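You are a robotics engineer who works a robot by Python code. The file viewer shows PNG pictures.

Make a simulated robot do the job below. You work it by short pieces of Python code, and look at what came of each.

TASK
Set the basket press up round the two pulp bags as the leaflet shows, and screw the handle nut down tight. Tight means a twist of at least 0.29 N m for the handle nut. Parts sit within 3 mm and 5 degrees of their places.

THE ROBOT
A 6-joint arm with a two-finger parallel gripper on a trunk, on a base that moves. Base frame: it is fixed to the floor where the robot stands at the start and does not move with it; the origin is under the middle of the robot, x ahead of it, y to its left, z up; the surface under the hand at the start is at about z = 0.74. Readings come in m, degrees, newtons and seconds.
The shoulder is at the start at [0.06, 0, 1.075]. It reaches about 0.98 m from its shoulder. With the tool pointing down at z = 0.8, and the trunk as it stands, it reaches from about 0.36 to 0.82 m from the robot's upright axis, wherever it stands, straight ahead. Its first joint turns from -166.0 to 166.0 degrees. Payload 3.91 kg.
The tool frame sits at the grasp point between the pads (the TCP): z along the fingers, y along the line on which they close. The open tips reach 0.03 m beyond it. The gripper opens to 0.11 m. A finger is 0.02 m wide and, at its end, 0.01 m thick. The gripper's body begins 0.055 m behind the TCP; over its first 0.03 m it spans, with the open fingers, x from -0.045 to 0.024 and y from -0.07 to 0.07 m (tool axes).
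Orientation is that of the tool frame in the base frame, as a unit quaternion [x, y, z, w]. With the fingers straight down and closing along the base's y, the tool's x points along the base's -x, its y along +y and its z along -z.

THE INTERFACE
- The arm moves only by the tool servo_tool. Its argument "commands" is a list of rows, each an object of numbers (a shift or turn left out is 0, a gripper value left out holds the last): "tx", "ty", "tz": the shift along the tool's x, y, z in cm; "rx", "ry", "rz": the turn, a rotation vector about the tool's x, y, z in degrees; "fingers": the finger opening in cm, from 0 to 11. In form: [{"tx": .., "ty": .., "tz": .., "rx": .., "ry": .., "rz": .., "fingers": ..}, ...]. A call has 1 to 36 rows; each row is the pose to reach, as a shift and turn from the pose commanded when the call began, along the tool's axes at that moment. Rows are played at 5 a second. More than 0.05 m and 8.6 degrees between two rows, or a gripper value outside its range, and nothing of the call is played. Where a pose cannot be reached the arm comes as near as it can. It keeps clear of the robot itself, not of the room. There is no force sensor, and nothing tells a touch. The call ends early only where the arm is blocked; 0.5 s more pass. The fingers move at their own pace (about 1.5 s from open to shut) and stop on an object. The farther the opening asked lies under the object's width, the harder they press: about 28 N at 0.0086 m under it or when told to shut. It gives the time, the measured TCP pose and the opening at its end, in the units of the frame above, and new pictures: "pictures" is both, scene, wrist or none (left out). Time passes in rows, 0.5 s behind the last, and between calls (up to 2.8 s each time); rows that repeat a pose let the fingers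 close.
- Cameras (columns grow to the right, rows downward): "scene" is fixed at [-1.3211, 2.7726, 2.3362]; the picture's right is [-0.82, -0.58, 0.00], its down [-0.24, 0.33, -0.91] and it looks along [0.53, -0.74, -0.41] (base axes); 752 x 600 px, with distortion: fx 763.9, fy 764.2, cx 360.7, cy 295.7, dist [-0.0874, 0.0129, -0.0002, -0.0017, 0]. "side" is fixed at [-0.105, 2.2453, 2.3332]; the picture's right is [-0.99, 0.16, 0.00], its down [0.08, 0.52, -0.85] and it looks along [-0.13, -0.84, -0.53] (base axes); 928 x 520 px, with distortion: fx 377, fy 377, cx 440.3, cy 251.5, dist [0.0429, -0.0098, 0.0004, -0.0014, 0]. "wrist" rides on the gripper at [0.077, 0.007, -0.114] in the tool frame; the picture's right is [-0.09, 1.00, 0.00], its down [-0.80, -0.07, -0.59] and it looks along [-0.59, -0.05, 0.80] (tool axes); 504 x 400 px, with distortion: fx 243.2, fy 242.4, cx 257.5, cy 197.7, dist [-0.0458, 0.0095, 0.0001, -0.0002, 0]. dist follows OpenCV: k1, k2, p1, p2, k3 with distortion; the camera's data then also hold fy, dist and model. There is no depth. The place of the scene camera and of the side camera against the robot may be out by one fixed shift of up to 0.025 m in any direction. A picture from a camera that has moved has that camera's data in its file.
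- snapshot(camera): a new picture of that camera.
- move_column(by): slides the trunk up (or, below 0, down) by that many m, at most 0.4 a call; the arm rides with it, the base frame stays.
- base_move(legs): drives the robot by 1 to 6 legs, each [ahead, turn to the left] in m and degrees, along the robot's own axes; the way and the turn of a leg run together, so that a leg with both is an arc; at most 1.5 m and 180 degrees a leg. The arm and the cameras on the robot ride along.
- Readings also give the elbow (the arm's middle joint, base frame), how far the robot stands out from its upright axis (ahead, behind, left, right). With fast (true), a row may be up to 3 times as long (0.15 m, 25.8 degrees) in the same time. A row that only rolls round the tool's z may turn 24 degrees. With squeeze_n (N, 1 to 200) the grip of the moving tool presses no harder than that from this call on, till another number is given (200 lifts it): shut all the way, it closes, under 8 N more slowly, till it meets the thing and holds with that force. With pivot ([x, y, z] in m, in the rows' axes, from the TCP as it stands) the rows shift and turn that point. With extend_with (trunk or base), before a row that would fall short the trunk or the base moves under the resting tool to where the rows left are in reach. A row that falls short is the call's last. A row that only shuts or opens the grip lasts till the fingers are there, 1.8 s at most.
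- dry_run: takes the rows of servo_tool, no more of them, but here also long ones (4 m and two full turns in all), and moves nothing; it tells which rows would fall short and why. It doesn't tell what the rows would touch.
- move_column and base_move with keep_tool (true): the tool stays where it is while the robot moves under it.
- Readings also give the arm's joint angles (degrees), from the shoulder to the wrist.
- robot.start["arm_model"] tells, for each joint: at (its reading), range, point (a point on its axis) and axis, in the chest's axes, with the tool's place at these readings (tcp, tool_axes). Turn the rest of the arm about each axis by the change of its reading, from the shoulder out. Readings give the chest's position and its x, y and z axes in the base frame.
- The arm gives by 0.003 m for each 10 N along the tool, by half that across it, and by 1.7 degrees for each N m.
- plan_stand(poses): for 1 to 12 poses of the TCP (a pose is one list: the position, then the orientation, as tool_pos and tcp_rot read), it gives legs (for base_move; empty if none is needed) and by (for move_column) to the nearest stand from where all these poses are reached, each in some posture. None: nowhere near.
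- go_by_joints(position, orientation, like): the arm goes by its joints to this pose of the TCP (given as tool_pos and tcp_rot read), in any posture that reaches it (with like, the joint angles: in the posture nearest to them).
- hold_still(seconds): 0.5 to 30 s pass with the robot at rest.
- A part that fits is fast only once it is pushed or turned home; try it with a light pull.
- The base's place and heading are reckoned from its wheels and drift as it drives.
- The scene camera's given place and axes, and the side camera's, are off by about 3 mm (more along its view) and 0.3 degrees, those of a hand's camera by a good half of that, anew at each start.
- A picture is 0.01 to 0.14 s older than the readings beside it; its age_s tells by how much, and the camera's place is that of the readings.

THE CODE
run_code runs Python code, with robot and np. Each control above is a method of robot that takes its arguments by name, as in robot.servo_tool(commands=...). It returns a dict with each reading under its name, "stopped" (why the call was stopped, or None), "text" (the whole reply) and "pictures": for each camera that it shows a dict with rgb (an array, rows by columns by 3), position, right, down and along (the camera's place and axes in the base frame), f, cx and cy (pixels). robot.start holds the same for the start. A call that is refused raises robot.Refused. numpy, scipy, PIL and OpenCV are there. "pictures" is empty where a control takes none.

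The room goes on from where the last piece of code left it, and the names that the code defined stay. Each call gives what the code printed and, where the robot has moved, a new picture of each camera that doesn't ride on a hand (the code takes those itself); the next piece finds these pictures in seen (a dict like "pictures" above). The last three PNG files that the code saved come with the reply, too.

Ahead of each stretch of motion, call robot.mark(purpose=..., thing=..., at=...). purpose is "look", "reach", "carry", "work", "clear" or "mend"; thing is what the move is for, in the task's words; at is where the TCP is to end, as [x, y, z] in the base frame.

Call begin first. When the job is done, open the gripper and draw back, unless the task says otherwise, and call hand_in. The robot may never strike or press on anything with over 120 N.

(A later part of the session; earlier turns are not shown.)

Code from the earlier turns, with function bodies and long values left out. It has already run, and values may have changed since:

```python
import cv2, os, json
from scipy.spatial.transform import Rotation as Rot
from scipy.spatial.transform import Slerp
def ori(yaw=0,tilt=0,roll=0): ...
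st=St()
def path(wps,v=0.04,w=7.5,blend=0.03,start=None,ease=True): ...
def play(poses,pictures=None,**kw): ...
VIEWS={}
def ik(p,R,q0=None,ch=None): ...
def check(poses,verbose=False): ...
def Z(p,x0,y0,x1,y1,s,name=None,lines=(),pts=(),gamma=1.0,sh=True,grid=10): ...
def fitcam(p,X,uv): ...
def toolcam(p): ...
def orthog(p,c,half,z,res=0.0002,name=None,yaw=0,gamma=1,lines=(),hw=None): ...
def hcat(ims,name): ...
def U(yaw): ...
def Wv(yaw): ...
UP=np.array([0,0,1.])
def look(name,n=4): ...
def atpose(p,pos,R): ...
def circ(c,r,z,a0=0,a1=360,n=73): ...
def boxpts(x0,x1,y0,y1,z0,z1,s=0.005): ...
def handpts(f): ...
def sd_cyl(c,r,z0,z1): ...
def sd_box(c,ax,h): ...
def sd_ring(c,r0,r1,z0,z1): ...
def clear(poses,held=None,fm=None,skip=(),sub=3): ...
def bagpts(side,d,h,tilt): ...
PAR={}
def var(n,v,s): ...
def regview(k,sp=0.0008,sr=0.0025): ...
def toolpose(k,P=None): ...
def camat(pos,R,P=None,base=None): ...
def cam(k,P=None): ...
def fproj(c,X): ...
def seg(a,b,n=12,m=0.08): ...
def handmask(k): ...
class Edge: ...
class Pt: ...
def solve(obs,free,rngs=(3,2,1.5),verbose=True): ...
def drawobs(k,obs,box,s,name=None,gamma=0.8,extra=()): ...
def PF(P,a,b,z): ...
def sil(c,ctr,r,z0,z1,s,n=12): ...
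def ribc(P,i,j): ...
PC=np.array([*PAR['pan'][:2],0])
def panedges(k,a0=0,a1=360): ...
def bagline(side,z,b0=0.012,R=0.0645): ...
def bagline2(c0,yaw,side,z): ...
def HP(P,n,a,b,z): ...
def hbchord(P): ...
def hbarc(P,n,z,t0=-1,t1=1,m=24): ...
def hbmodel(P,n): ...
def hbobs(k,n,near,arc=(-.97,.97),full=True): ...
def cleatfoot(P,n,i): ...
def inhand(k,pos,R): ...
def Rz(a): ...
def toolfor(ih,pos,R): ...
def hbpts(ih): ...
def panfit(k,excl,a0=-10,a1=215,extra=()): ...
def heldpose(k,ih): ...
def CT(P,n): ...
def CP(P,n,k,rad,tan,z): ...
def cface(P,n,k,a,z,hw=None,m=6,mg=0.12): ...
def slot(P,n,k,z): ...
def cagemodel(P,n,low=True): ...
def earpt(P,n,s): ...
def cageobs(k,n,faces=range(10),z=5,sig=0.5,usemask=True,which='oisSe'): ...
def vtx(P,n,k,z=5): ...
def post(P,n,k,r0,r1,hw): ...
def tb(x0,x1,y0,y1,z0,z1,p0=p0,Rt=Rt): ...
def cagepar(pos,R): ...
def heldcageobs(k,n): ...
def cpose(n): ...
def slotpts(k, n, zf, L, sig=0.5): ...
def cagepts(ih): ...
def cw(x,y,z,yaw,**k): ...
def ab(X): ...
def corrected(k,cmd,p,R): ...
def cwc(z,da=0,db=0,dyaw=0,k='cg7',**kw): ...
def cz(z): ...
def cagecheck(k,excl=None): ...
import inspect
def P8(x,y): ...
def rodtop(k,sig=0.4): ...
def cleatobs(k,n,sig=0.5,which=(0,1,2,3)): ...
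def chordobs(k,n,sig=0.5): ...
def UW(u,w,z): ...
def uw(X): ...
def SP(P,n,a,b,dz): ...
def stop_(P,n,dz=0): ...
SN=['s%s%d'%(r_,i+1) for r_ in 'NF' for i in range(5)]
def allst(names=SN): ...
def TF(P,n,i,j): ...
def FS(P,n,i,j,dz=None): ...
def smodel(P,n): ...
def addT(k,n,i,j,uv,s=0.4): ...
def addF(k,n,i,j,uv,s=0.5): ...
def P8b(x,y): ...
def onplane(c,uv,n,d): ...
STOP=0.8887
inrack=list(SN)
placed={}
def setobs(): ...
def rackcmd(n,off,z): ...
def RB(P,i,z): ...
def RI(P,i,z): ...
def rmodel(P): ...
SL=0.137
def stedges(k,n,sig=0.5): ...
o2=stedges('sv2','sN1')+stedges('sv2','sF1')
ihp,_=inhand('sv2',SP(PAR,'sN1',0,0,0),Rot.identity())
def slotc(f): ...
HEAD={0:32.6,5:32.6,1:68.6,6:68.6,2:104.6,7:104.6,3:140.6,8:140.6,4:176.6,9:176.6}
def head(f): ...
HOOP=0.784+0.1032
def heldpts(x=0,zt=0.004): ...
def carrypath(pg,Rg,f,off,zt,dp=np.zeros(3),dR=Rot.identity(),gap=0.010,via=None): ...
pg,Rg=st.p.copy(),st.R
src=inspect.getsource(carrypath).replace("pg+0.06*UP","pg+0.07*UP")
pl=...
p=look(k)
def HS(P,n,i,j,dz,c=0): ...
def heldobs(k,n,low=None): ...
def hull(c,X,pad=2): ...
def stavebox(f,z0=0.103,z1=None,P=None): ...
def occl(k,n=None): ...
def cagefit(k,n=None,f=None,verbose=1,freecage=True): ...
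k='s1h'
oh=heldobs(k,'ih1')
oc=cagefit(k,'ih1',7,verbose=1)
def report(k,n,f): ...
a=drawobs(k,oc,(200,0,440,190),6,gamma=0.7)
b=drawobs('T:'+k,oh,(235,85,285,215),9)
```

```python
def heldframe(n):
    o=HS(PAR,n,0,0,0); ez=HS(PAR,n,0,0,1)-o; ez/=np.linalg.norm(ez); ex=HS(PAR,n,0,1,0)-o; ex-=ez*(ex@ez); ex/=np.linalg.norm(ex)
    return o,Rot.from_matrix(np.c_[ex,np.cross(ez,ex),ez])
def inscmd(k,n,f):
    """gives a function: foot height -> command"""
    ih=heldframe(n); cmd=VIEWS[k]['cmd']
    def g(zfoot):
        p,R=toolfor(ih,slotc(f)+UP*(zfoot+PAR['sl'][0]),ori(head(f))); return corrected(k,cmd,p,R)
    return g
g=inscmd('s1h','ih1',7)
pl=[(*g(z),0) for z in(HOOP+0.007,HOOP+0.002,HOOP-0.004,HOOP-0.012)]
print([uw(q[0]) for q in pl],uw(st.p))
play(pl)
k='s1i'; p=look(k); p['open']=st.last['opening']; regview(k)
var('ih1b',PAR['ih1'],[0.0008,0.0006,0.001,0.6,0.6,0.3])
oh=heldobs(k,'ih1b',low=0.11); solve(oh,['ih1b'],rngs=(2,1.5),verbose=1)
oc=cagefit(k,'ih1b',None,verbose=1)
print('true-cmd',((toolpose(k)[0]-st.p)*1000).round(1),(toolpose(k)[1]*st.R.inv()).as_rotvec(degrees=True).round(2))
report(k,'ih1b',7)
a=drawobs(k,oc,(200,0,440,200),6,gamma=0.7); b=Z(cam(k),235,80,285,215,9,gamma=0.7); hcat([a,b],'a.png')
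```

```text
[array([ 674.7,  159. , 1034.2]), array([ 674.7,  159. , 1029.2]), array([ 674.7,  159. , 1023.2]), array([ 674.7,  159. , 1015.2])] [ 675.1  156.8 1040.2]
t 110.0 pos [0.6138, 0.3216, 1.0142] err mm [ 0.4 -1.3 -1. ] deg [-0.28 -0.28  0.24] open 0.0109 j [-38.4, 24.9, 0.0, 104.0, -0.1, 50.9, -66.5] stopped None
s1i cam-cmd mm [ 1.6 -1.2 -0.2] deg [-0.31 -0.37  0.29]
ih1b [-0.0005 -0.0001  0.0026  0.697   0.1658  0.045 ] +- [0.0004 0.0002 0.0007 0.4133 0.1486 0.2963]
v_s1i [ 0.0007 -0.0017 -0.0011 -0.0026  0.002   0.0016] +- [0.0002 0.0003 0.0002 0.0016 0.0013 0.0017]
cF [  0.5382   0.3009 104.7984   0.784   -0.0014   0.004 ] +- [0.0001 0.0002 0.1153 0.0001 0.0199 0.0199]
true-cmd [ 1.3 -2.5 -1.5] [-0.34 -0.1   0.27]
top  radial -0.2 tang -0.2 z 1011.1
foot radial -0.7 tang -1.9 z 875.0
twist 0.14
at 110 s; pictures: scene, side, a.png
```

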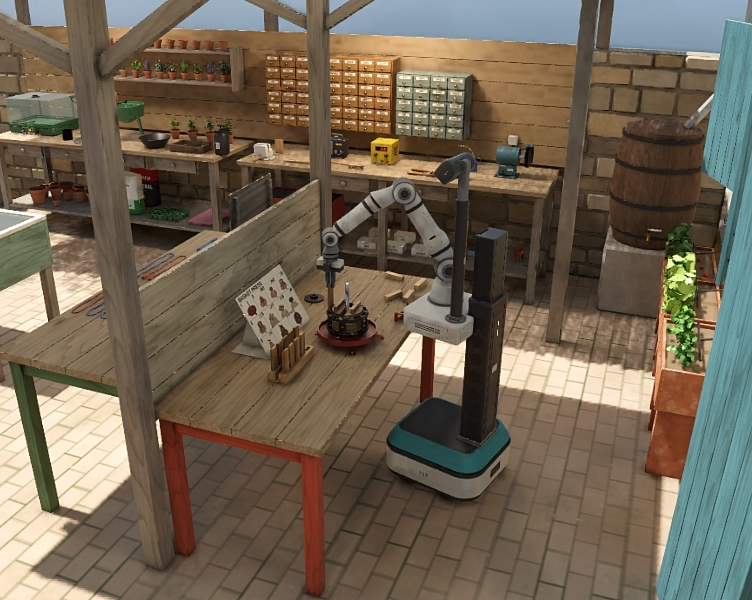

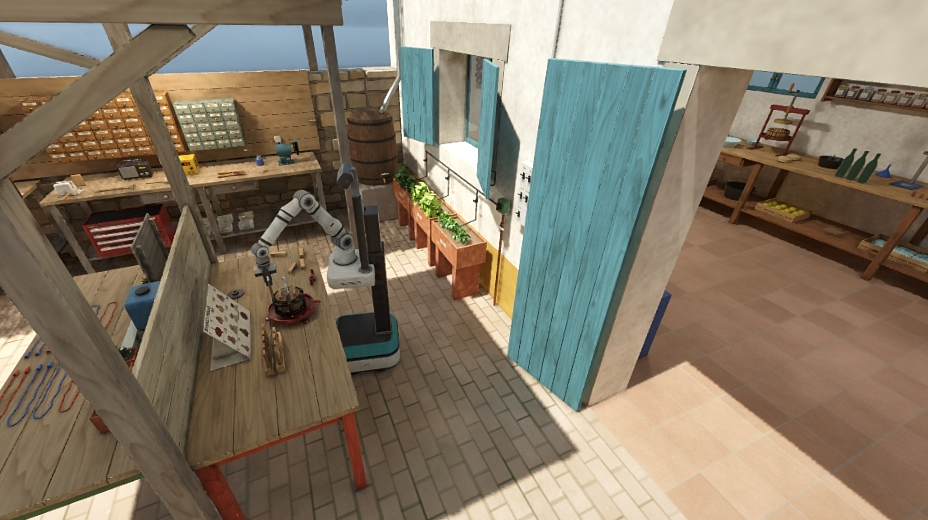

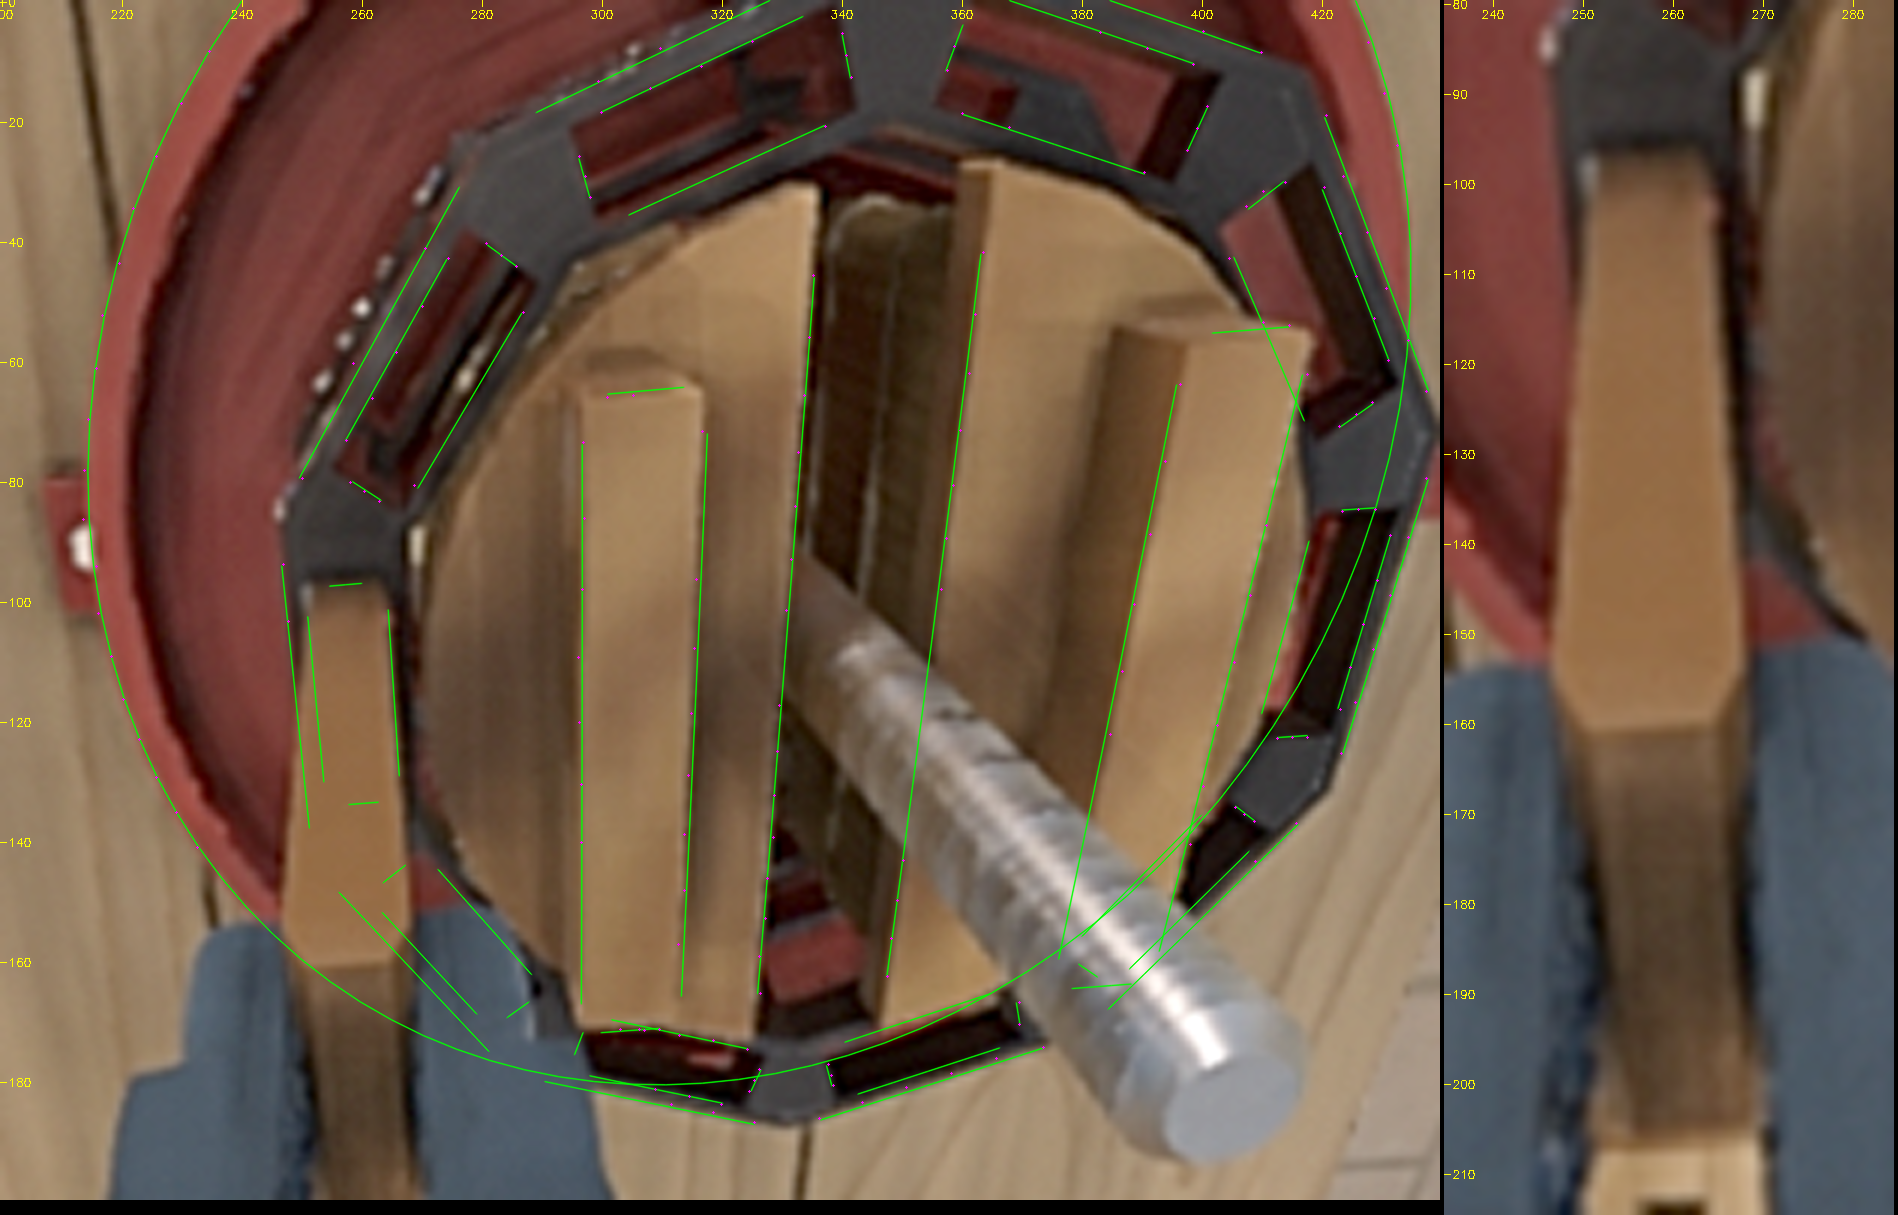

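```python
pl=[(*g(z),0) for z in(0.860,0.840,0.823,0.815,0.809,0.802)]
r=play(pl)
ez=r['tool_pos'][2]-st.p[2]
k='s1j'; p=look(k); p['open']=st.last['opening']; regview(k)
var('ih1b',PAR['ih1'],[0.0005,0.0006,0.004,0.1,0.6,0.3])
oh=heldobs(k,'ih1b',low=0.045); solve(oh,['ih1b'],rngs=(3,1.5),verbose=1)
if ez<0.0018 and abs(PAR['ih1b'][2]-PAR['ih1'][2])<0.002:
    r=play([(*g(z),0) for z in(0.792,0.786,0.7825)])
    k='s1k'; p=look(k); p['open']=st.last['opening']; regview(k)
oc=cagefit(k,'ih1b',None,verbose=1)
print('true-cmd',((toolpose(k)[0]-st.p)*1000).round(1),(toolpose(k)[1]*st.R.inv()).as_rotvec(degrees=True).round(2))
report(k,'ih1',7)
drawobs(k,oc,(180,0,504,250),5.5,'a.png',gamma=0.7)
```

```text
t 111.6 pos [0.6136, 0.3212, 0.9417] err mm [-0.  -1.6 -0.3] deg [-0.12 -0.25 -0.07] open 0.0109 j [-38.4, 31.3, 0.0, 106.8, 0.2, 41.6, -66.2] stopped None
s1j cam-cmd mm [ 1.6 -0.9 -0.5] deg [-0.17 -0.06 -0.15]
ih1b [-0.0005  0.0002  0.0028  0.1937 -0.3281  0.0742] +- [0.0003 0.0002 0.0006 0.0989 0.3491 0.2963]
t 112.4 pos [0.6137, 0.3213, 0.924] err mm [ 0.1 -1.5  1.5] deg [-0.14 -0.09  0.02] open 0.0109 j [-38.4, 33.2, 0.0, 107.1, 0.3, 39.6, -66.3] stopped None
s1k cam-cmd mm [ 1.  -0.5  2.4] deg [-0.1  -0.15 -0.14]
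v_s1k [-0.0001 -0.0013 -0.001   0.0008 -0.0038 -0.0013] +- [0.0001 0.0002 0.0002 0.0019 0.0012 0.0017]
cF [  0.538    0.3009 105.1131   0.784   -0.0011   0.002 ] +- [0.0001 0.0002 0.1457 0.0001 0.0199 0.0199]
true-cmd [ 0.3 -2.   0.3] [-0.03 -0.3  -0.11]
top  radial -0.7 tang 0.5 z 919.2
foot radial -0.2 tang 0.6 z 783.1
twist -0.64
at 112 s; pictures: scene, side, a.png
```

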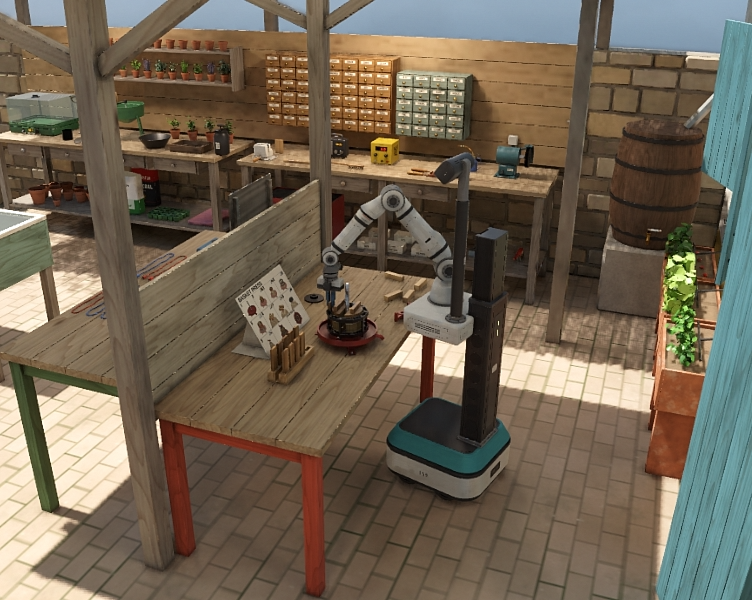

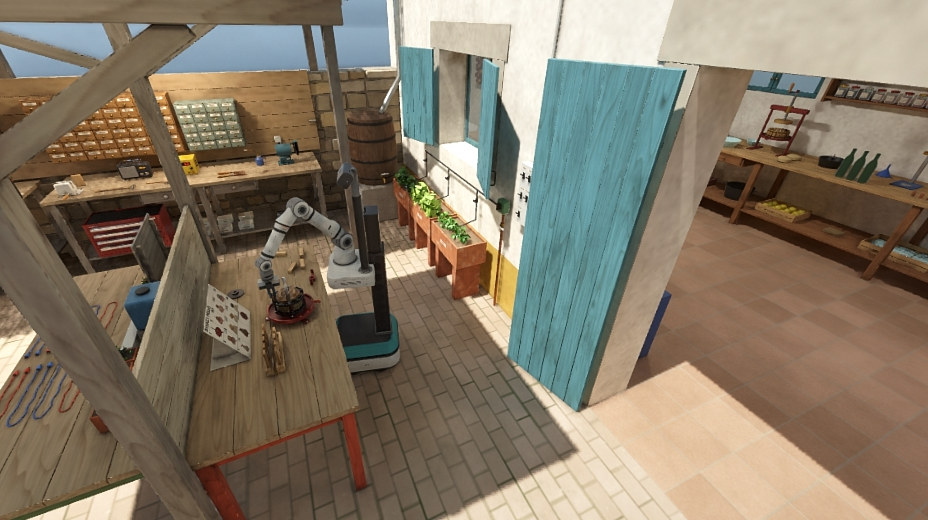

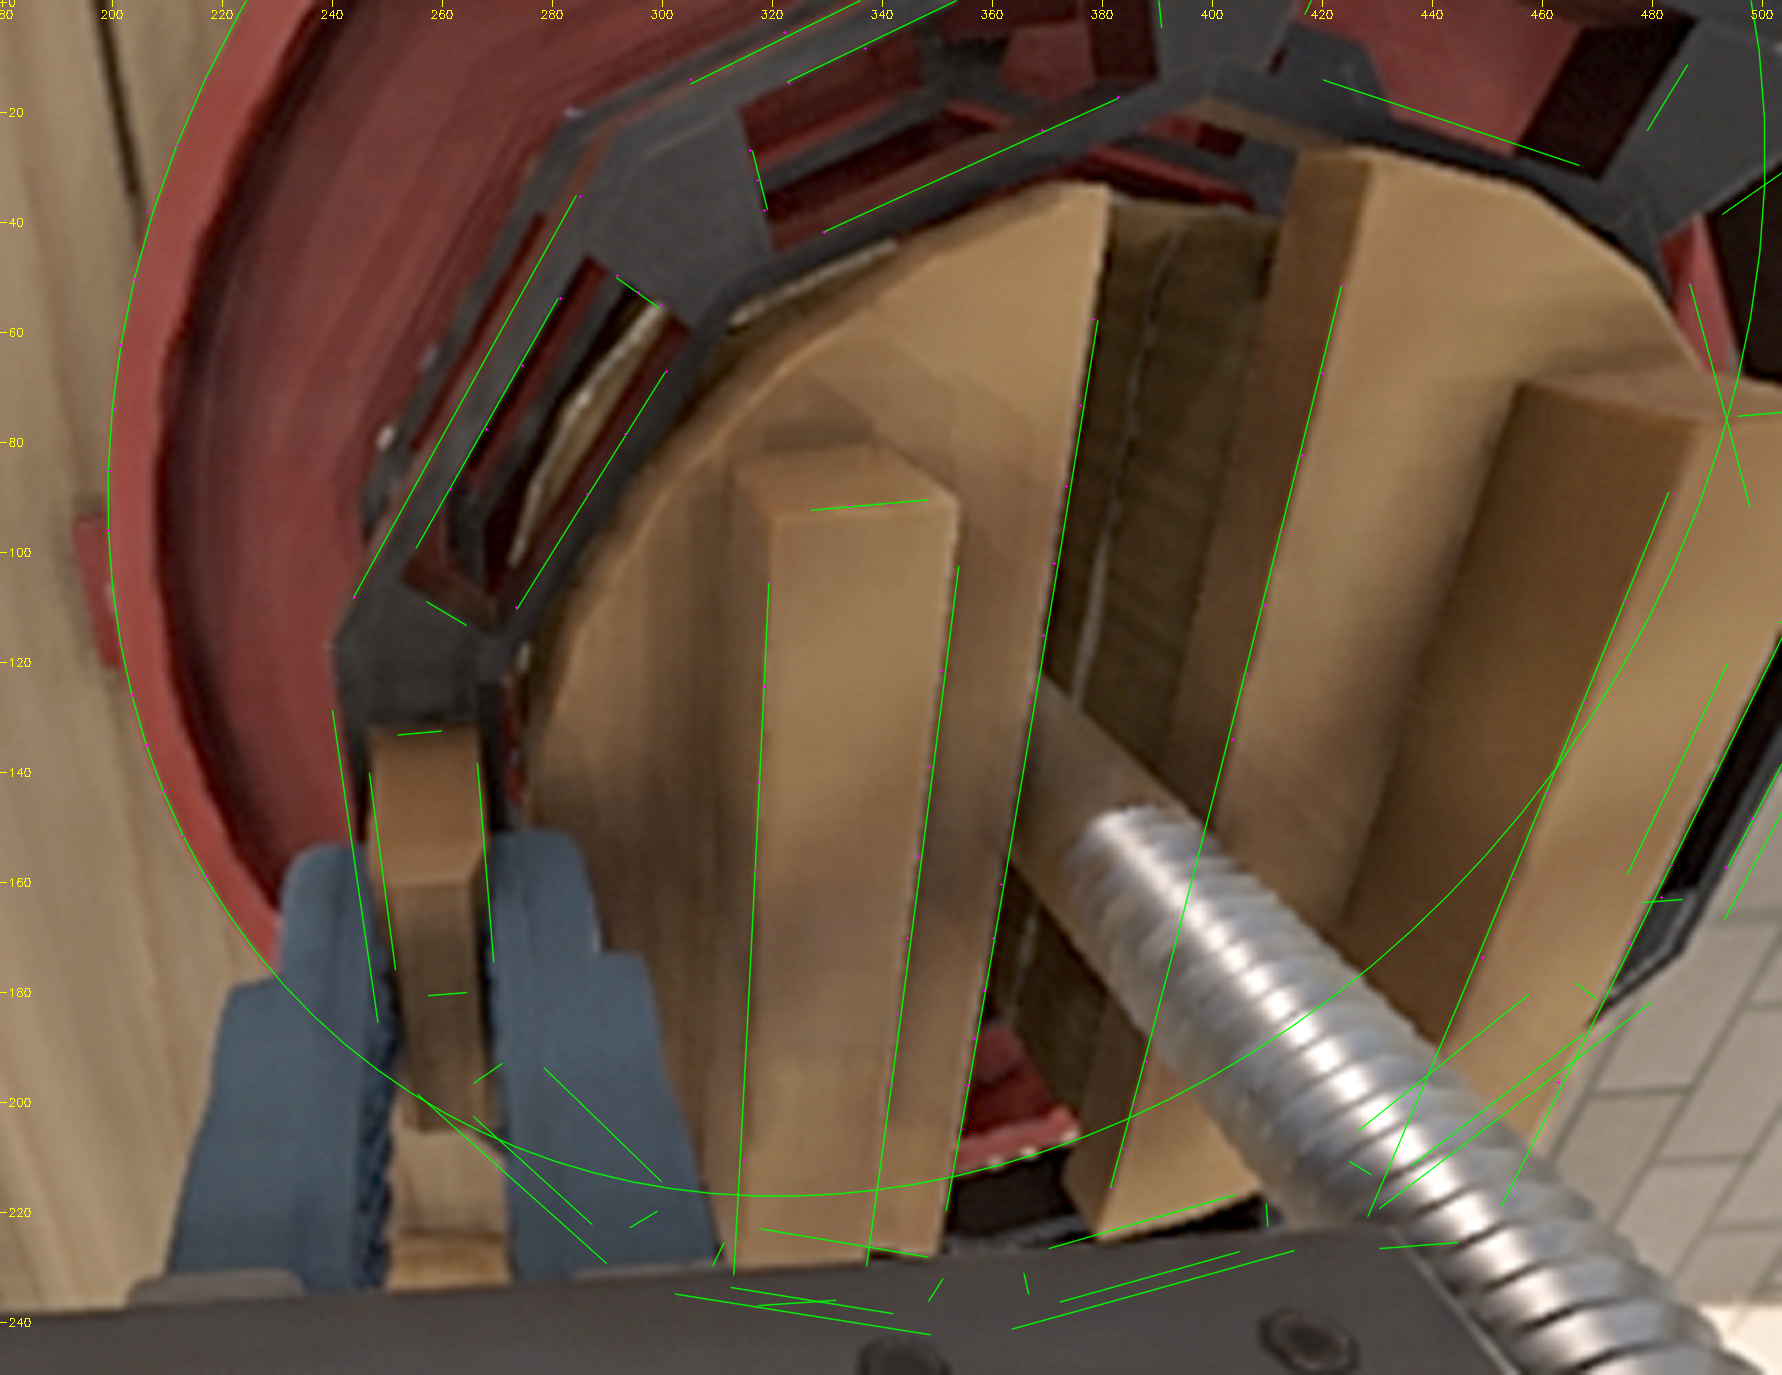

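```python
CF0=np.array([0.5380,0.3008,104.87,0.784,0,0]); var('cF',CF0,[0.0004,0.0004,0.3,0.0001,0.02,0.02])
SL=0.136; var('sl',[SL],[0.0005]); PAR['sd'][1]=0.0059
OFF={f:0. for f in range(10)}; OFF.update({1:-0.0065,6:0.0065,3:0.0065,8:-0.0065})
def around(A,B,r=0.054):
    """level way from A to B that keeps r from the spindle"""
    A=np.array(A)[:2]-PC[:2]; B=np.array(B)[:2]-PC[:2]; d=B-A; t=np.clip(-A@d/(d@d),0,1)
    if np.linalg.norm(A+t*d)>=r: H=[A,B]
    else:
        best=None
        for s in(1,-1):
            a0=np.arctan2(A[1],A[0])+s*np.arccos(r/np.linalg.norm(A)); a1=np.arctan2(B[1],B[0])-s*np.arccos(r/np.linalg.norm(B)); da=(s*(a1-a0))%(2*np.pi)
            if best is None or da<best[0]: best=(da,a0,s)
        da,a0,s=best; H=[A]+[r*np.array([np.cos(a),np.sin(a)]) for a in a0+s*np.linspace(0,da,5)]+[B]
    H=np.array(H)+PC[:2]; S=np.r_[0,np.cumsum(np.linalg.norm(np.diff(H,axis=0),axis=1))]
    return (lambda s,z:np.array([np.interp(s,S,H[:,0]),np.interp(s,S,H[:,1]),z])),S[-1]
def carrypath(pg,Rg,f,off,zt,dp,dR,gap=0.010):
    R=dR*ori(head(f)); T=slotc(f)+U(head(f))*off+dp; H,S=around(pg,T)
    zh=HOOP+gap+SL+zt+dp[2]; zc=0.937+SL+zt; sl=Slerp([0,1],Rot.concatenate([Rg,R]))
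    s1=min(0.2,max(0.085,np.linalg.norm((pg-PC)[:2])-0.135))   # high enough before the cage
    w=[dict(p=pg+0.018*UP,v=0.02),dict(p=pg+0.068*UP,v=0.035)]
    zs=pg[2]+0.068
    for a,b in((0.12,0.36),(0.36,0.70),(0.66,0.92),(1,1)): w.append(dict(p=H(a*s1,zs+b*(zc-zs)),R=sl(min(1,(a*s1+0.03*b)/(S+0.015)))))
    for s in np.linspace(s1,S-0.012,9)[1:]: w.append(dict(p=H(s,zc+0.002),R=sl(min(1,(s+0.03)/(S+0.015)))))
    w+=[dict(p=H(S,zc-0.009),R=R,v=0.018),dict(p=H(S,zh),v=0.022)]
    return path(w,start=(pg,Rg,0),v=0.042,w=8)
def backpath(p0,R0_,f0,pg,Rg):
    H,S=around(p0,pg,0.058); sl=Slerp([0,1],Rot.concatenate([R0_,Rg]))
    near=min(np.linalg.norm((H(s,0)-PC)[:2]) for s in np.linspace(0.01,S,60))<0.0795
    zc=0.99 if near else 0.968
    up=[dict(p=p0+0.014*UP,v=0.016),dict(p=p0*[1,1,0]+UP*(zc-0.008),v=0.03)]
    w=[dict(p=H(0.012,zc),f=f0+0.1)]
    for s in np.linspace(0.012,S-0.06,9)[1:]:
        dcage=np.linalg.norm((H(s,0)-PC)[:2]); z=np.interp(dcage,[0.11,0.2],[zc,0.958])
        w.append(dict(p=H(s,z),R=sl(min(1,(s-0.012)/(S-0.05))),f=min(2.4,f0+0.1+6*s)))
    w+=[dict(p=H(S-0.012,0.945),R=Rg,f=2.4),dict(p=pg+0.036*UP,v=0.022),dict(p=pg,v=0.02)]
    a=path(up+w,start=(p0,R0_,f0),v=0.042,w=8)
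    i=next(i for i,q in enumerate(a) if q[0][2]>p0[2]+0.03)
    return a[:i+1],a[i+1:]
ERR_R=np.array([0.0004,-0.0020,0.0010]); EROT_R=Rot.from_rotvec([-0.25,-0.19,0.05],degrees=True)
ORDER=[('sF1',6),('sN2',5),('sF2',4),('sN3',3),('sF3',2),('sN4',1),('sF4',0),('sN5',9),('sF5',8)]
_st=(st.p.copy(),st.R,st.f,dict(st.last)); _ir=list(inrack); placed={7:1}
pp,RR=st.p.copy(),st.R
for n,f in ORDER:
    setobs(); pg,Rg=rackcmd(n,OFF[f],STOP+0.003)
    a,b=backpath(pp,RR,1.7,pg,Rg); st.p,st.R,st.f=pp,RR,1.7
    print(n,f); check(a+b); clear(a+b)
    inrack.remove(n); setobs(); st.p,st.R,st.f=pg,Rg,0
    c=carrypath(pg,Rg,f,OFF[f],0.003,np.zeros(3),Rot.identity()); check(c); clear(c,held=heldpts(OFF[f],0.003),fm=1.2,skip=('rack','table'))
    placed[f]=1; pp,RR=c[-1][0]*[1,1,0]+UP*0.923,c[-1][1]
st.p,st.R,st.f,st.last=_st; inrack=_ir; placed={7:1}; setobs()
```

```text
sF1 6
rows 12 margin 40.2 max joint step 8.2 end [-54.  58.   0.  63.   0.  59. -51.]
clear: fing/stv7 1.9@0, fing/boards 2.9@0, fing/stvsF1 5.9@11, fing/cage 10.9@0, body/rod 12.7@0, fing/cleatF 14.7@0, fing/bagA 15.9@0, fing/stvsF2 16.1@10, fing/stvsN2 25.7@11
rows 14 margin 39.9 max joint step 44.6 end [-34.  20.   0. 107.  -0.  53. -34.]
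clear: held/boards 5.9@13, held/cleatF 8.7@12, held/stv7 9.9@11, held/cage 10.2@13, held/stvsF2 13.2@0, fing/stvsF2 14.9@0, held/bagA 15.2@13, fing/stvsN2 31.4@0
sN2 5
rows 14 margin 35.3 max joint step 31.9 end [-60.  57.   0.  65.   0.  58. -45.]
clear: fing/cleatF 2.3@0, fing/stv6 2.5@0, fing/boards 3.6@0, fing/stvsN2 5.9@13, fing/cage 11.6@0, fing/stv7 12.3@0, body/rod 13.0@2, fing/bagA 16.6@0, fing/stvsF2 20.5@13, fing/stvsN3 22.2@12, fing/stvsF3 29.8@13, fing/rod 37.6@3
rows 16 margin 30.5 max joint step 42.0 end [-32.  14.   0. 117.  -0.  49.  -1.]
clear: held/boards 5.7@15, held/cage 10.2@15, held/stv6 10.9@13, held/stvsN3 13.2@0, held/stv7 15.0@10, held/bagA 15.7@15, held/cleatF 16.7@14, fing/stvsN3 21.4@0, held/rod 26.4@11, fing/stvsF2 27.2@0, held/bagB 28.9@15, fing/stvsF3 34.8@0, held/stvsF2 39.4@0
sF2 4
rows 17 margin 25.6 max joint step 65.6 end [-57.  64.   0.  51.   0.  65. -48.]
clear: fing/stv5 2.5@0, fing/boards 3.5@0, fing/stvsF2 5.9@16, fing/cleatF 8.3@0, fing/cage 11.5@0, body/rod 13.4@0, fing/bagA 16.5@0, fing/stv6 18.8@0, fing/rod 22.1@4, fing/stvsF3 22.2@15, fing/bagB 28.6@0, fing/stvsN3 29.9@16, fing/stv7 38.7@6
rows 17 margin 22.6 max joint step 55.8 end [ -34.    8.    0.  124.   -0.   47. -143.]
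clear: held/boards 5.2@16, held/cage 10.2@16, held/stv5 10.9@14, held/stvsF3 13.2@0, held/stv7 15.0@10, held/stv6 15.7@11, held/bagB 15.8@16, held/cleatN 17.1@15, held/cleatF 19.5@12, fing/stvsF3 21.4@0, held/rod 22.7@12, held/bagA 27.3@16, fing/stvsN3 35.0@0
sN3 3
rows 17 margin 17.5 max joint step 76.3 end [-63.  65.   0.  49.   0.  66. -42.]
clear: fing/stv4 2.5@0, fing/boards 3.7@0, fing/stvsN3 5.9@16, fing/cleatN 9.0@0, fing/cage 11.7@0, body/rod 12.0@2, fing/stvsN4 16.1@15, fing/bagB 16.7@0, fing/stv5 18.8@0, fing/rod 19.5@4, fing/stvsF3 20.5@16, fing/stvsF4 25.5@16, fing/bagA 26.7@0
rows 17 margin 18.3 max joint step 58.0 end [-41.   5.   0. 129.  -0.  46. -99.]
clear: held/boards 4.5@16, held/cleatN 6.8@15, held/cage 10.2@16, held/stv4 11.6@15, held/stvsN4 13.2@0, fing/stvsN4 14.9@0, held/bagB 15.2@16, held/rod 21.5@12, fing/stvsF3 27.2@0, fing/stvsF4 31.1@0, held/stvsF3 39.4@0
sF3 2
rows 17 margin 13.0 max joint step 33.0 end [-59.  73.   0.  31.   0.  75. -45.]
clear: fing/cleatN 0.1@0, fing/stv3 2.5@0, fing/boards 3.6@0, fing/stvsF3 5.9@16, fing/cage 11.6@0, body/rod 11.8@2, fing/bagB 16.6@0, fing/stvsF4 22.2@15, fing/rod 22.7@4, fing/stv4 25.3@0, fing/stvsN4 29.9@16
rows 16 margin 20.1 max joint step 76.3 end [-48.   6.   0. 127.  -0.  47. -57.]
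clear: held/boards 4.0@15, held/cage 10.2@15, held/stv3 11.6@15, held/stvsF4 13.2@0, held/bagB 16.6@15, held/cleatN 19.5@11, fing/stvsF4 21.4@0, fing/stvsN4 35.0@0
sN4 1
rows 16 margin 14.8 max joint step 25.1 end [-65.  73.   0.  32.   0.  75. -40.]
clear: fing/stv2 2.5@0, fing/boards 3.7@0, fing/stvsN4 5.9@15, body/rod 10.9@2, fing/cage 11.7@0, fing/cleatN 14.1@0, fing/bagB 16.7@0, fing/stv3 18.8@0, fing/stvsF4 20.5@15, fing/stvsN5 28.5@14, fing/stvsF5 34.8@15, fing/rod 36.1@3
rows 16 margin 25.5 max joint step 74.9 end [-52.  10.   0. 122.  -0.  48. -17.]
clear: held/boards 3.8@15, held/cleatN 6.4@14, held/cage 10.2@15, held/stv2 11.6@14, held/stvsN5 13.2@0, held/bagB 15.2@15, fing/stvsF4 27.2@0, fing/stvsN5 27.9@0, fing/stvsF5 39.1@0, held/stvsF4 39.4@0
sF4 0
UNREACHABLE [0.5791 0.7004 0.9386]
UNREACHABLE [0.5814 0.7079 0.92  ]
UNREACHABLE [0.5814 0.7079 0.9005]
UNREACHABLE [0.5814 0.7079 0.8907]
rows 16 margin 9.2 max joint step 49.4 end [-62.  83.   0.  11.   0.  80. -42.]
clear: fing/cleatN 0.5@0, fing/stv1 2.5@0, fing/boards 3.6@0, fing/stvsF4 5.9@15, body/rod 11.0@0, fing/cage 11.6@0, fing/stv2 12.3@0, fing/bagB 16.6@0, fing/stvsF5 22.2@14, fing/stvsN5 29.9@15
UNREACHABLE [0.5814 0.7079 0.9   ]
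UNREACHABLE [0.5814 0.7079 0.9262]
UNREACHABLE [0.5814 0.7077 0.959 ]
UNREACHABLE [0.5766 0.6889 0.9931]
rows 16 margin 9.2 max joint step 95.9 end [-52.  17.   0. 112.   0.  51.  19.]
clear: held/boards 3.9@15, held/cage 10.2@15, held/stv1 11.6@14, held/stvsF5 13.2@0, held/cleatN 15.2@14, held/bagB 15.4@15, fing/stvsF5 21.4@0, held/bagA 26.9@15, fing/stvsN5 34.9@0
sN5 9
UNREACHABLE [0.5183 0.7376 0.9375]
UNREACHABLE [0.5187 0.7446 0.9193]
UNREACHABLE [0.5187 0.7446 0.9002]
UNREACHABLE [0.5187 0.7446 0.8907]
rows 16 margin 9.2 max joint step 85.5 end [-67.  83.   0.  11.   0.  78. -37.]
clear: fing/stv0 2.5@0, fing/boards 3.5@0, fing/stvsN5 5.9@15, fing/cleatN 7.1@0, body/rod 11.3@0, fing/cage 11.5@0, fing/bagB 16.5@0, fing/stv1 18.8@0, fing/stvsF5 20.5@15, fing/bagA 27.1@0
UNREACHABLE [0.5187 0.7446 0.9002]
UNREACHABLE [0.5187 0.7446 0.9269]
UNREACHABLE [0.5187 0.7439 0.96  ]
UNREACHABLE [0.52   0.7243 0.9946]
rows 16 margin 9.2 max joint step 95.9 end [ -49.   22.    0.  104.   -0.   54. -128.]
clear: held/boards 4.4@15, held/cage 10.2@15, held/stv0 11.6@14, held/bagA 15.4@15, held/cleatF 15.6@14, fing/stvsF5 27.2@0, held/bagB 27.7@15, held/stvsF5 39.4@0
sF5 8
UNREACHABLE [0.5676 0.7164 0.9512]
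UNREACHABLE [0.5696 0.744  0.9377]
UNREACHABLE [0.5702 0.7512 0.9195]
UNREACHABLE [0.5702 0.7512 0.9003]
UNREACHABLE [0.5702 0.7512 0.8907]
rows 16 margin 9.2 max joint step 61.9 end [-64.  83.   0.  11.   0.  72. -40.]
clear: fing/stv9 2.5@0, fing/boards 3.6@0, fing/stvsF5 5.9@15, fing/cleatF 7.1@0, fing/cage 11.6@0, body/rod 11.8@0, fing/bagA 16.6@0, fing/stv0 18.8@0, fing/bagB 28.1@0
UNREACHABLE [0.5702 0.7512 0.9006]
UNREACHABLE [0.5702 0.7512 0.929 ]
UNREACHABLE [0.5703 0.7484 0.9637]
UNREACHABLE [0.5715 0.728  0.9997]
UNREACHABLE [0.5734 0.6965 1.0265]
rows 16 margin 9.2 max joint step 95.9 end [-43.  24.   0. 101.  -0.  55. -98.]
clear: held/boards 5.0@15, held/cleatF 7.6@14, held/cage 10.2@15, held/stv9 11.3@14, held/stv7 11.6@15, held/bagA 15.2@15
at 112 s; pictures: none, as the robot has not moved
```

```python
OFF.update({1:-0.008,6:0.008,3:0.008,8:-0.008})
TILT={n:0 for n in SN}; TILT.update({'sF3':4,'sN4':4,'sF4':14,'sN5':16,'sF5':24})
FO={f:1.7 for f in range(10)}; FO.update({1:1.55,3:1.55,6:1.55,8:1.55})
ORDER=[('sF1',6),('sN2',3),('sF2',1),('sN3',8),('sF3',4),('sN4',9),('sF4',2),('sN5',5),('sF5',0)]
def nomih(n,f):
    """nominal stave frame (top centre, z down the stave) in the tool"""
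    t=TILT[n]; Rt=ori(0,t); tcp=-UP*(0.011-0.0015*t/24)-Rt.apply([0,0,0.014])+U(0)*OFF[f]
    return Rt.inv().apply(-tcp),Rt.inv()*ori(0)
NOM={}
def HS(P,n,i,j,dz,c=0):
    x,y,z,lx,ly,t=P[n]; a=j*(P['sd'][0]-c); b=i*(P['sd'][1]-c); t=np.radians(t)
    X=np.array([x+a*np.cos(t)-b*np.sin(t)+dz*np.radians(lx),y+a*np.sin(t)+b*np.cos(t)+dz*np.radians(ly),z+dz-a*np.radians(lx)-b*np.radians(ly)])
    return NOM[n][0]+NOM[n][1]@X if n in NOM else X
def rackcmd(n,f):
    p,R=toolfor(nomih(n,f),UW(PAR[n][0],PAR[n][1],STOP),ori(104.5)); return p-ERR_R,EROT_R.inv()*R
def heldpts(ih): return ih[0]+ih[1].apply(boxpts(-.0177,.0177,-.006,.006,0,SL,.004))
def handpts(f):
    h=f/200; a=.0093
    return np.vstack([boxpts(-a,a,h,h+.009,-.005,.0245,.003),boxpts(-a,a,-h-.009,-h,-.005,.0245,.003),boxpts(-a,a,h,h+.014,-.055,-.005,.004),boxpts(-a,a,-h-.014,-h,-.055,-.005,.004)])
def carrypath(pg,Rg,f,ih,dp,dR,gap=0.010):
    """planned for the stave's top, then turned into tool poses"""
    t0=pg+Rg.apply(ih[0]); Rs0=Rg*ih[1]; R=dR*ori(head(f)); T=slotc(f)+dp; H,S=around(t0,T)
    zh=HOOP+gap+SL+dp[2]; zc=0.937+SL; sl=Slerp([0,1],Rot.concatenate([Rs0,R]))
    s1=min(0.2,max(0.085,np.linalg.norm((t0-PC)[:2])-0.135))
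    w=[dict(p=t0+0.018*UP,v=0.02),dict(p=t0+0.068*UP,v=0.035)]; zs=t0[2]+0.068
    for a,b in((0.12,0.36),(0.36,0.70),(0.66,0.92),(1,1)): w.append(dict(p=H(a*s1,zs+b*(zc-zs)),R=sl(min(1,(a*s1+0.03*b)/(S+0.015)))))
    for s in np.linspace(s1,S-0.012,9)[1:]: w.append(dict(p=H(s,zc+0.002),R=sl(min(1,(s+0.03)/(S+0.015)))))
    w+=[dict(p=H(S,zc-0.009),R=R,v=0.018),dict(p=H(S,zh),v=0.022)]
    return [(*toolfor(ih,p,Rr),0) for p,Rr,_ in path(w,start=(t0,Rs0,0),v=0.042,w=8)]
src=inspect.getsource(backpath).replace("    i=next(","    a=[(p,R,f0 if (p[2]<p0[2]+0.028 and j<4) else 2.4) for j,(p,R,f) in enumerate(a)]\n    i=next("); exec(src)
def simulate(ORDER):
    global inrack,placed
    _st=(st.p.copy(),st.R,st.f,dict(st.last)); _ir=list(inrack); _pl=dict(placed)
    pp,RR=st.p.copy(),st.R; fo=1.7
    def adv(pl):
        q=np.array(st.last['joint angles'],float)
        for p,R,f in pl: q=ik(p,R,q)[0]
        st.last=dict(st.last); st.last['joint angles']=q.tolist(); st.p,st.R,st.f=pl[-1]
    for n,f in ORDER:
        setobs(); pg,Rg=rackcmd(n,f); ih=nomih(n,f); st.f=fo
        a,b=backpath(st.p,st.R,fo,pg,Rg)
        print(n,f); check(a+b); clear(a+b); adv(a+b)
        inrack.remove(n); setobs(); st.f=0
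        c=carrypath(pg,Rg,f,ih,np.zeros(3),Rot.identity()); c+=[(c[-1][0]-UP*d,c[-1][1],0) for d in(0.03,0.06,0.09,0.1135)]
        check(c); clear(c,held=heldpts(ih),fm=1.2,skip=('rack','table','cage','bagA','bagB')); adv(c)
        placed[f]=1; fo=FO[f]
    st.p,st.R,st.f,st.last=_st; inrack=_ir; placed=_pl; setobs()
simulate(ORDER)
```

```text
sF1 6
rows 12 margin 40.2 max joint step 8.3 end [-54.  58.   0.  62.   0.  59. -51.]
clear: fing/stv7 1.9@0, fing/boards 5.4@0, fing/stvsF1 5.9@11, body/rod 12.7@0, fing/cleatF 13.1@1, fing/cage 13.4@0, fing/stvsF2 15.3@10, fing/bagA 18.4@0, fing/stvsN2 25.2@11
rows 18 margin 35.3 max joint step 6.6 end [-34.  31.   0. 112.  -0.  38. -34.]
clear: fing/boards 3.2@17, held/boards 5.5@14, fing/cleatF 5.6@17, held/cleatF 8.7@12, held/stv7 9.9@11, fing/stv7 11.5@17, held/stvsF2 13.2@0, body/rod 13.5@17, fing/stvsF2 14.1@0, fing/stvsN2 31.0@0, held/rim 37.7@17
sN2 3
rows 14 margin 35.5 max joint step 8.0 end [-60.  58.   0.  63.   0.  59. -45.]
clear: fing/stv6 1.7@0, fing/cleatF 3.1@1, fing/boards 5.9@0, fing/stvsN2 5.9@13, fing/stv7 11.4@0, body/rod 13.0@2, fing/cage 13.9@0, fing/stvsN3 15.3@12, fing/bagA 18.9@0, fing/stvsF2 20.5@13, fing/stvsF3 25.0@13, fing/rod 36.4@3
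rows 20 margin 12.7 max joint step 8.0 end [-42.  19.   0. 134.  -0.  27. -99.]
clear: fing/boards 3.2@19, fing/cleatN 3.4@19, held/boards 4.0@16, held/cleatN 6.8@14, body/rod 12.0@18, held/stvsN3 13.2@0, fing/stvsN3 14.1@0, held/rod 25.5@11, fing/stvsF2 27.2@0, fing/stvsF3 30.8@0, held/rim 39.0@19, held/stvsF2 39.4@0
sF2 1
rows 16 margin 12.9 max joint step 11.3 end [-56.  63.   0.  54.   0.  64. -48.]
clear: fing/cleatN 0.8@1, fing/stv3 1.7@0, fing/boards 5.7@0, fing/stvsF2 5.9@15, body/rod 12.0@0, fing/cage 13.7@0, fing/bagB 18.7@0, fing/rod 22.3@4, fing/stvsF3 30.7@14, fing/stvsN3 36.7@15
rows 18 margin 20.0 max joint step 8.8 end [-52.  23.   0. 127.  -0.  30. -17.]
clear: held/boards 3.1@14, fing/boards 3.2@17, fing/cleatN 3.8@17, held/cleatN 6.2@12, body/rod 11.1@17, held/stvsF3 13.2@0, fing/stvsF3 30.1@0, held/stvsN3 38.6@3
sN3 8
rows 14 margin 20.2 max joint step 11.4 end [-62.  62.   0.  54.   0.  64. -43.]
clear: fing/cleatN 1.2@1, fing/stv1 1.7@0, fing/boards 5.8@0, fing/stvsN3 5.9@13, body/rod 11.1@0, fing/cage 13.8@0, fing/bagB 18.8@0, fing/stvsF3 20.5@13, fing/stvsN4 30.7@12, fing/stvsF4 36.6@13
rows 18 margin 41.7 max joint step 7.8 end [-43.  34.   0. 105.  -0.  41. -98.]
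clear: fing/boards 3.2@17, held/boards 4.5@14, fing/cleatF 5.3@17, held/cleatF 7.6@12, fing/stv7 11.5@16, held/stv7 11.6@12, body/rod 12.6@16, held/stvsN4 13.2@0, fing/stvsF3 27.2@0, fing/stvsN4 30.1@0, held/rim 38.4@17, held/stvsF3 39.4@0
sF3 4
rows 13 margin 36.0 max joint step 11.5 end [-59.  70.   0.  39.   3.  69. -47.]
clear: fing/stv8 1.7@0, fing/cleatF 2.2@1, fing/boards 5.7@0, fing/stvsF3 5.9@12, fing/stv7 11.4@0, body/rod 12.6@0, fing/cage 13.7@0, fing/bagA 18.7@0, fing/stvsF4 22.2@11, fing/stvsN4 31.7@12
rows 22 margin 19.4 max joint step 9.4 end [ -33.   22.    0.  128.    4.   33. -148.]
clear: fing/boards 2.8@21, held/boards 4.7@18, fing/cleatN 11.1@21, held/stv3 11.6@16, body/rod 12.7@20, held/stvsF4 13.2@0, held/stv7 15.0@11, held/stv8 15.0@11, held/stv6 16.2@12, held/cleatN 17.1@16, fing/stv3 18.7@20, held/cleatF 19.5@13, fing/stvsF4 21.4@0, held/rod 21.8@13, fing/stvsN4 36.5@0, held/rim 38.2@21
sN4 9
rows 18 margin 19.6 max joint step 13.4 end [-64.  70.   0.  37.   3.  69. -41.]
clear: fing/stv4 2.5@0, fing/boards 5.5@0, fing/stvsN4 5.9@17, fing/cleatN 8.1@1, body/rod 12.1@2, fing/cage 13.5@0, fing/rod 17.3@4, fing/bagB 18.7@0, fing/stv3 18.7@1, fing/stvsF4 20.3@17, fing/stvsN5 22.2@16, fing/bagA 28.9@0, fing/stvsF5 31.5@17, fing/cleatF 39.3@0
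rows 19 margin 33.3 max joint step 10.2 end [ -47.   33.    0.  107.    5.   42. -133.]
clear: fing/boards 2.8@18, held/boards 3.8@15, fing/cleatF 9.0@18, held/stv8 11.6@13, body/rod 11.8@17, held/stvsN5 13.2@0, held/cleatF 15.6@13, fing/stv8 18.4@18, fing/stvsN5 21.4@0, fing/stvsF4 27.1@0, fing/stvsF5 36.3@0, held/rim 39.1@18, held/stvsF4 39.4@0
sF4 2
rows 16 margin 29.3 max joint step 12.5 end [-59.  73.   0.  32.  11.  65. -49.]
clear: fing/stv9 2.5@0, fing/boards 5.4@0, fing/stvsF4 5.9@15, fing/cleatF 6.2@1, body/rod 11.8@0, fing/cage 13.4@0, fing/bagA 18.4@0, fing/stv8 18.6@0, fing/stvsF5 20.7@14, fing/bagB 30.0@0, fing/stvsN5 31.6@14
rows 21 margin 10.1 max joint step 12.2 end [-41.  18.   0. 137.  35.  22. -96.]
clear: fing/boards 2.1@20, held/boards 3.3@17, held/stv1 9.6@14, body/rod 11.3@20, held/stv3 11.6@15, fing/cleatN 13.1@20, held/stvsF5 13.2@0, fing/stv3 15.2@20, fing/stv1 17.2@20, held/cleatN 19.5@12, fing/stvsF5 19.9@0, held/stv9 23.8@11, fing/stvsN5 36.5@0, held/rim 39.7@20
sN5 5
rows 18 margin 10.3 max joint step 13.5 end [-65.  73.   0.  34.  12.  61. -45.]
clear: fing/stv2 2.5@0, fing/boards 4.7@0, fing/stvsN5 5.9@17, body/rod 11.3@0, fing/cleatN 11.8@1, fing/cage 12.7@0, fing/stv3 15.8@0, fing/stv1 17.2@1, fing/bagB 17.7@0, fing/stvsF5 19.9@17, fing/rod 31.6@3
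rows 23 margin 14.8 max joint step 11.0 end [-32.  21.   0. 132.   1.  11.  -2.]
clear: fing/boards 2.0@22, held/boards 5.3@19, fing/cleatF 10.1@22, held/stv6 10.6@16, held/stv4 11.6@17, body/rod 13.3@22, fing/stv4 14.4@22, held/stv8 15.0@12, held/stv9 15.1@12, held/stv7 15.2@14, held/cleatF 16.4@17, fing/stv6 16.9@22, held/rod 24.6@14, fing/stvsF5 26.5@0, held/rim 37.8@22, fing/cleatN 39.1@22, held/stvsF5 39.4@0
sF5 0
rows 19 margin 14.9 max joint step 17.3 end [-60.  80.   0.  20.  19.  63. -50.]
clear: fing/stv5 2.5@0, fing/boards 4.6@0, fing/stvsF5 5.9@18, fing/cleatF 6.6@1, fing/cage 12.6@0, body/rod 13.2@2, fing/rod 14.9@4, fing/stv4 15.1@0, fing/stv6 16.9@1, fing/bagA 17.6@0, fing/bagB 32.3@0, fing/cleatN 38.2@0, fing/stv8 38.6@6, fing/stv7 39.5@5
rows 20 margin 15.1 max joint step 18.9 end [-56.  23.   0. 132. -71.  10.  93.]
clear: fing/boards 1.8@19, held/boards 3.2@16, fing/cleatN 4.9@19, held/stv9 11.3@14, fing/stv1 11.4@19, body/rod 11.5@18, held/stv1 11.6@14, held/cleatN 15.2@14, fing/stv9 16.0@19, body/stv1 38.7@19, held/rim 39.8@19
at 112 s; pictures: none, as the robot has not moved
```

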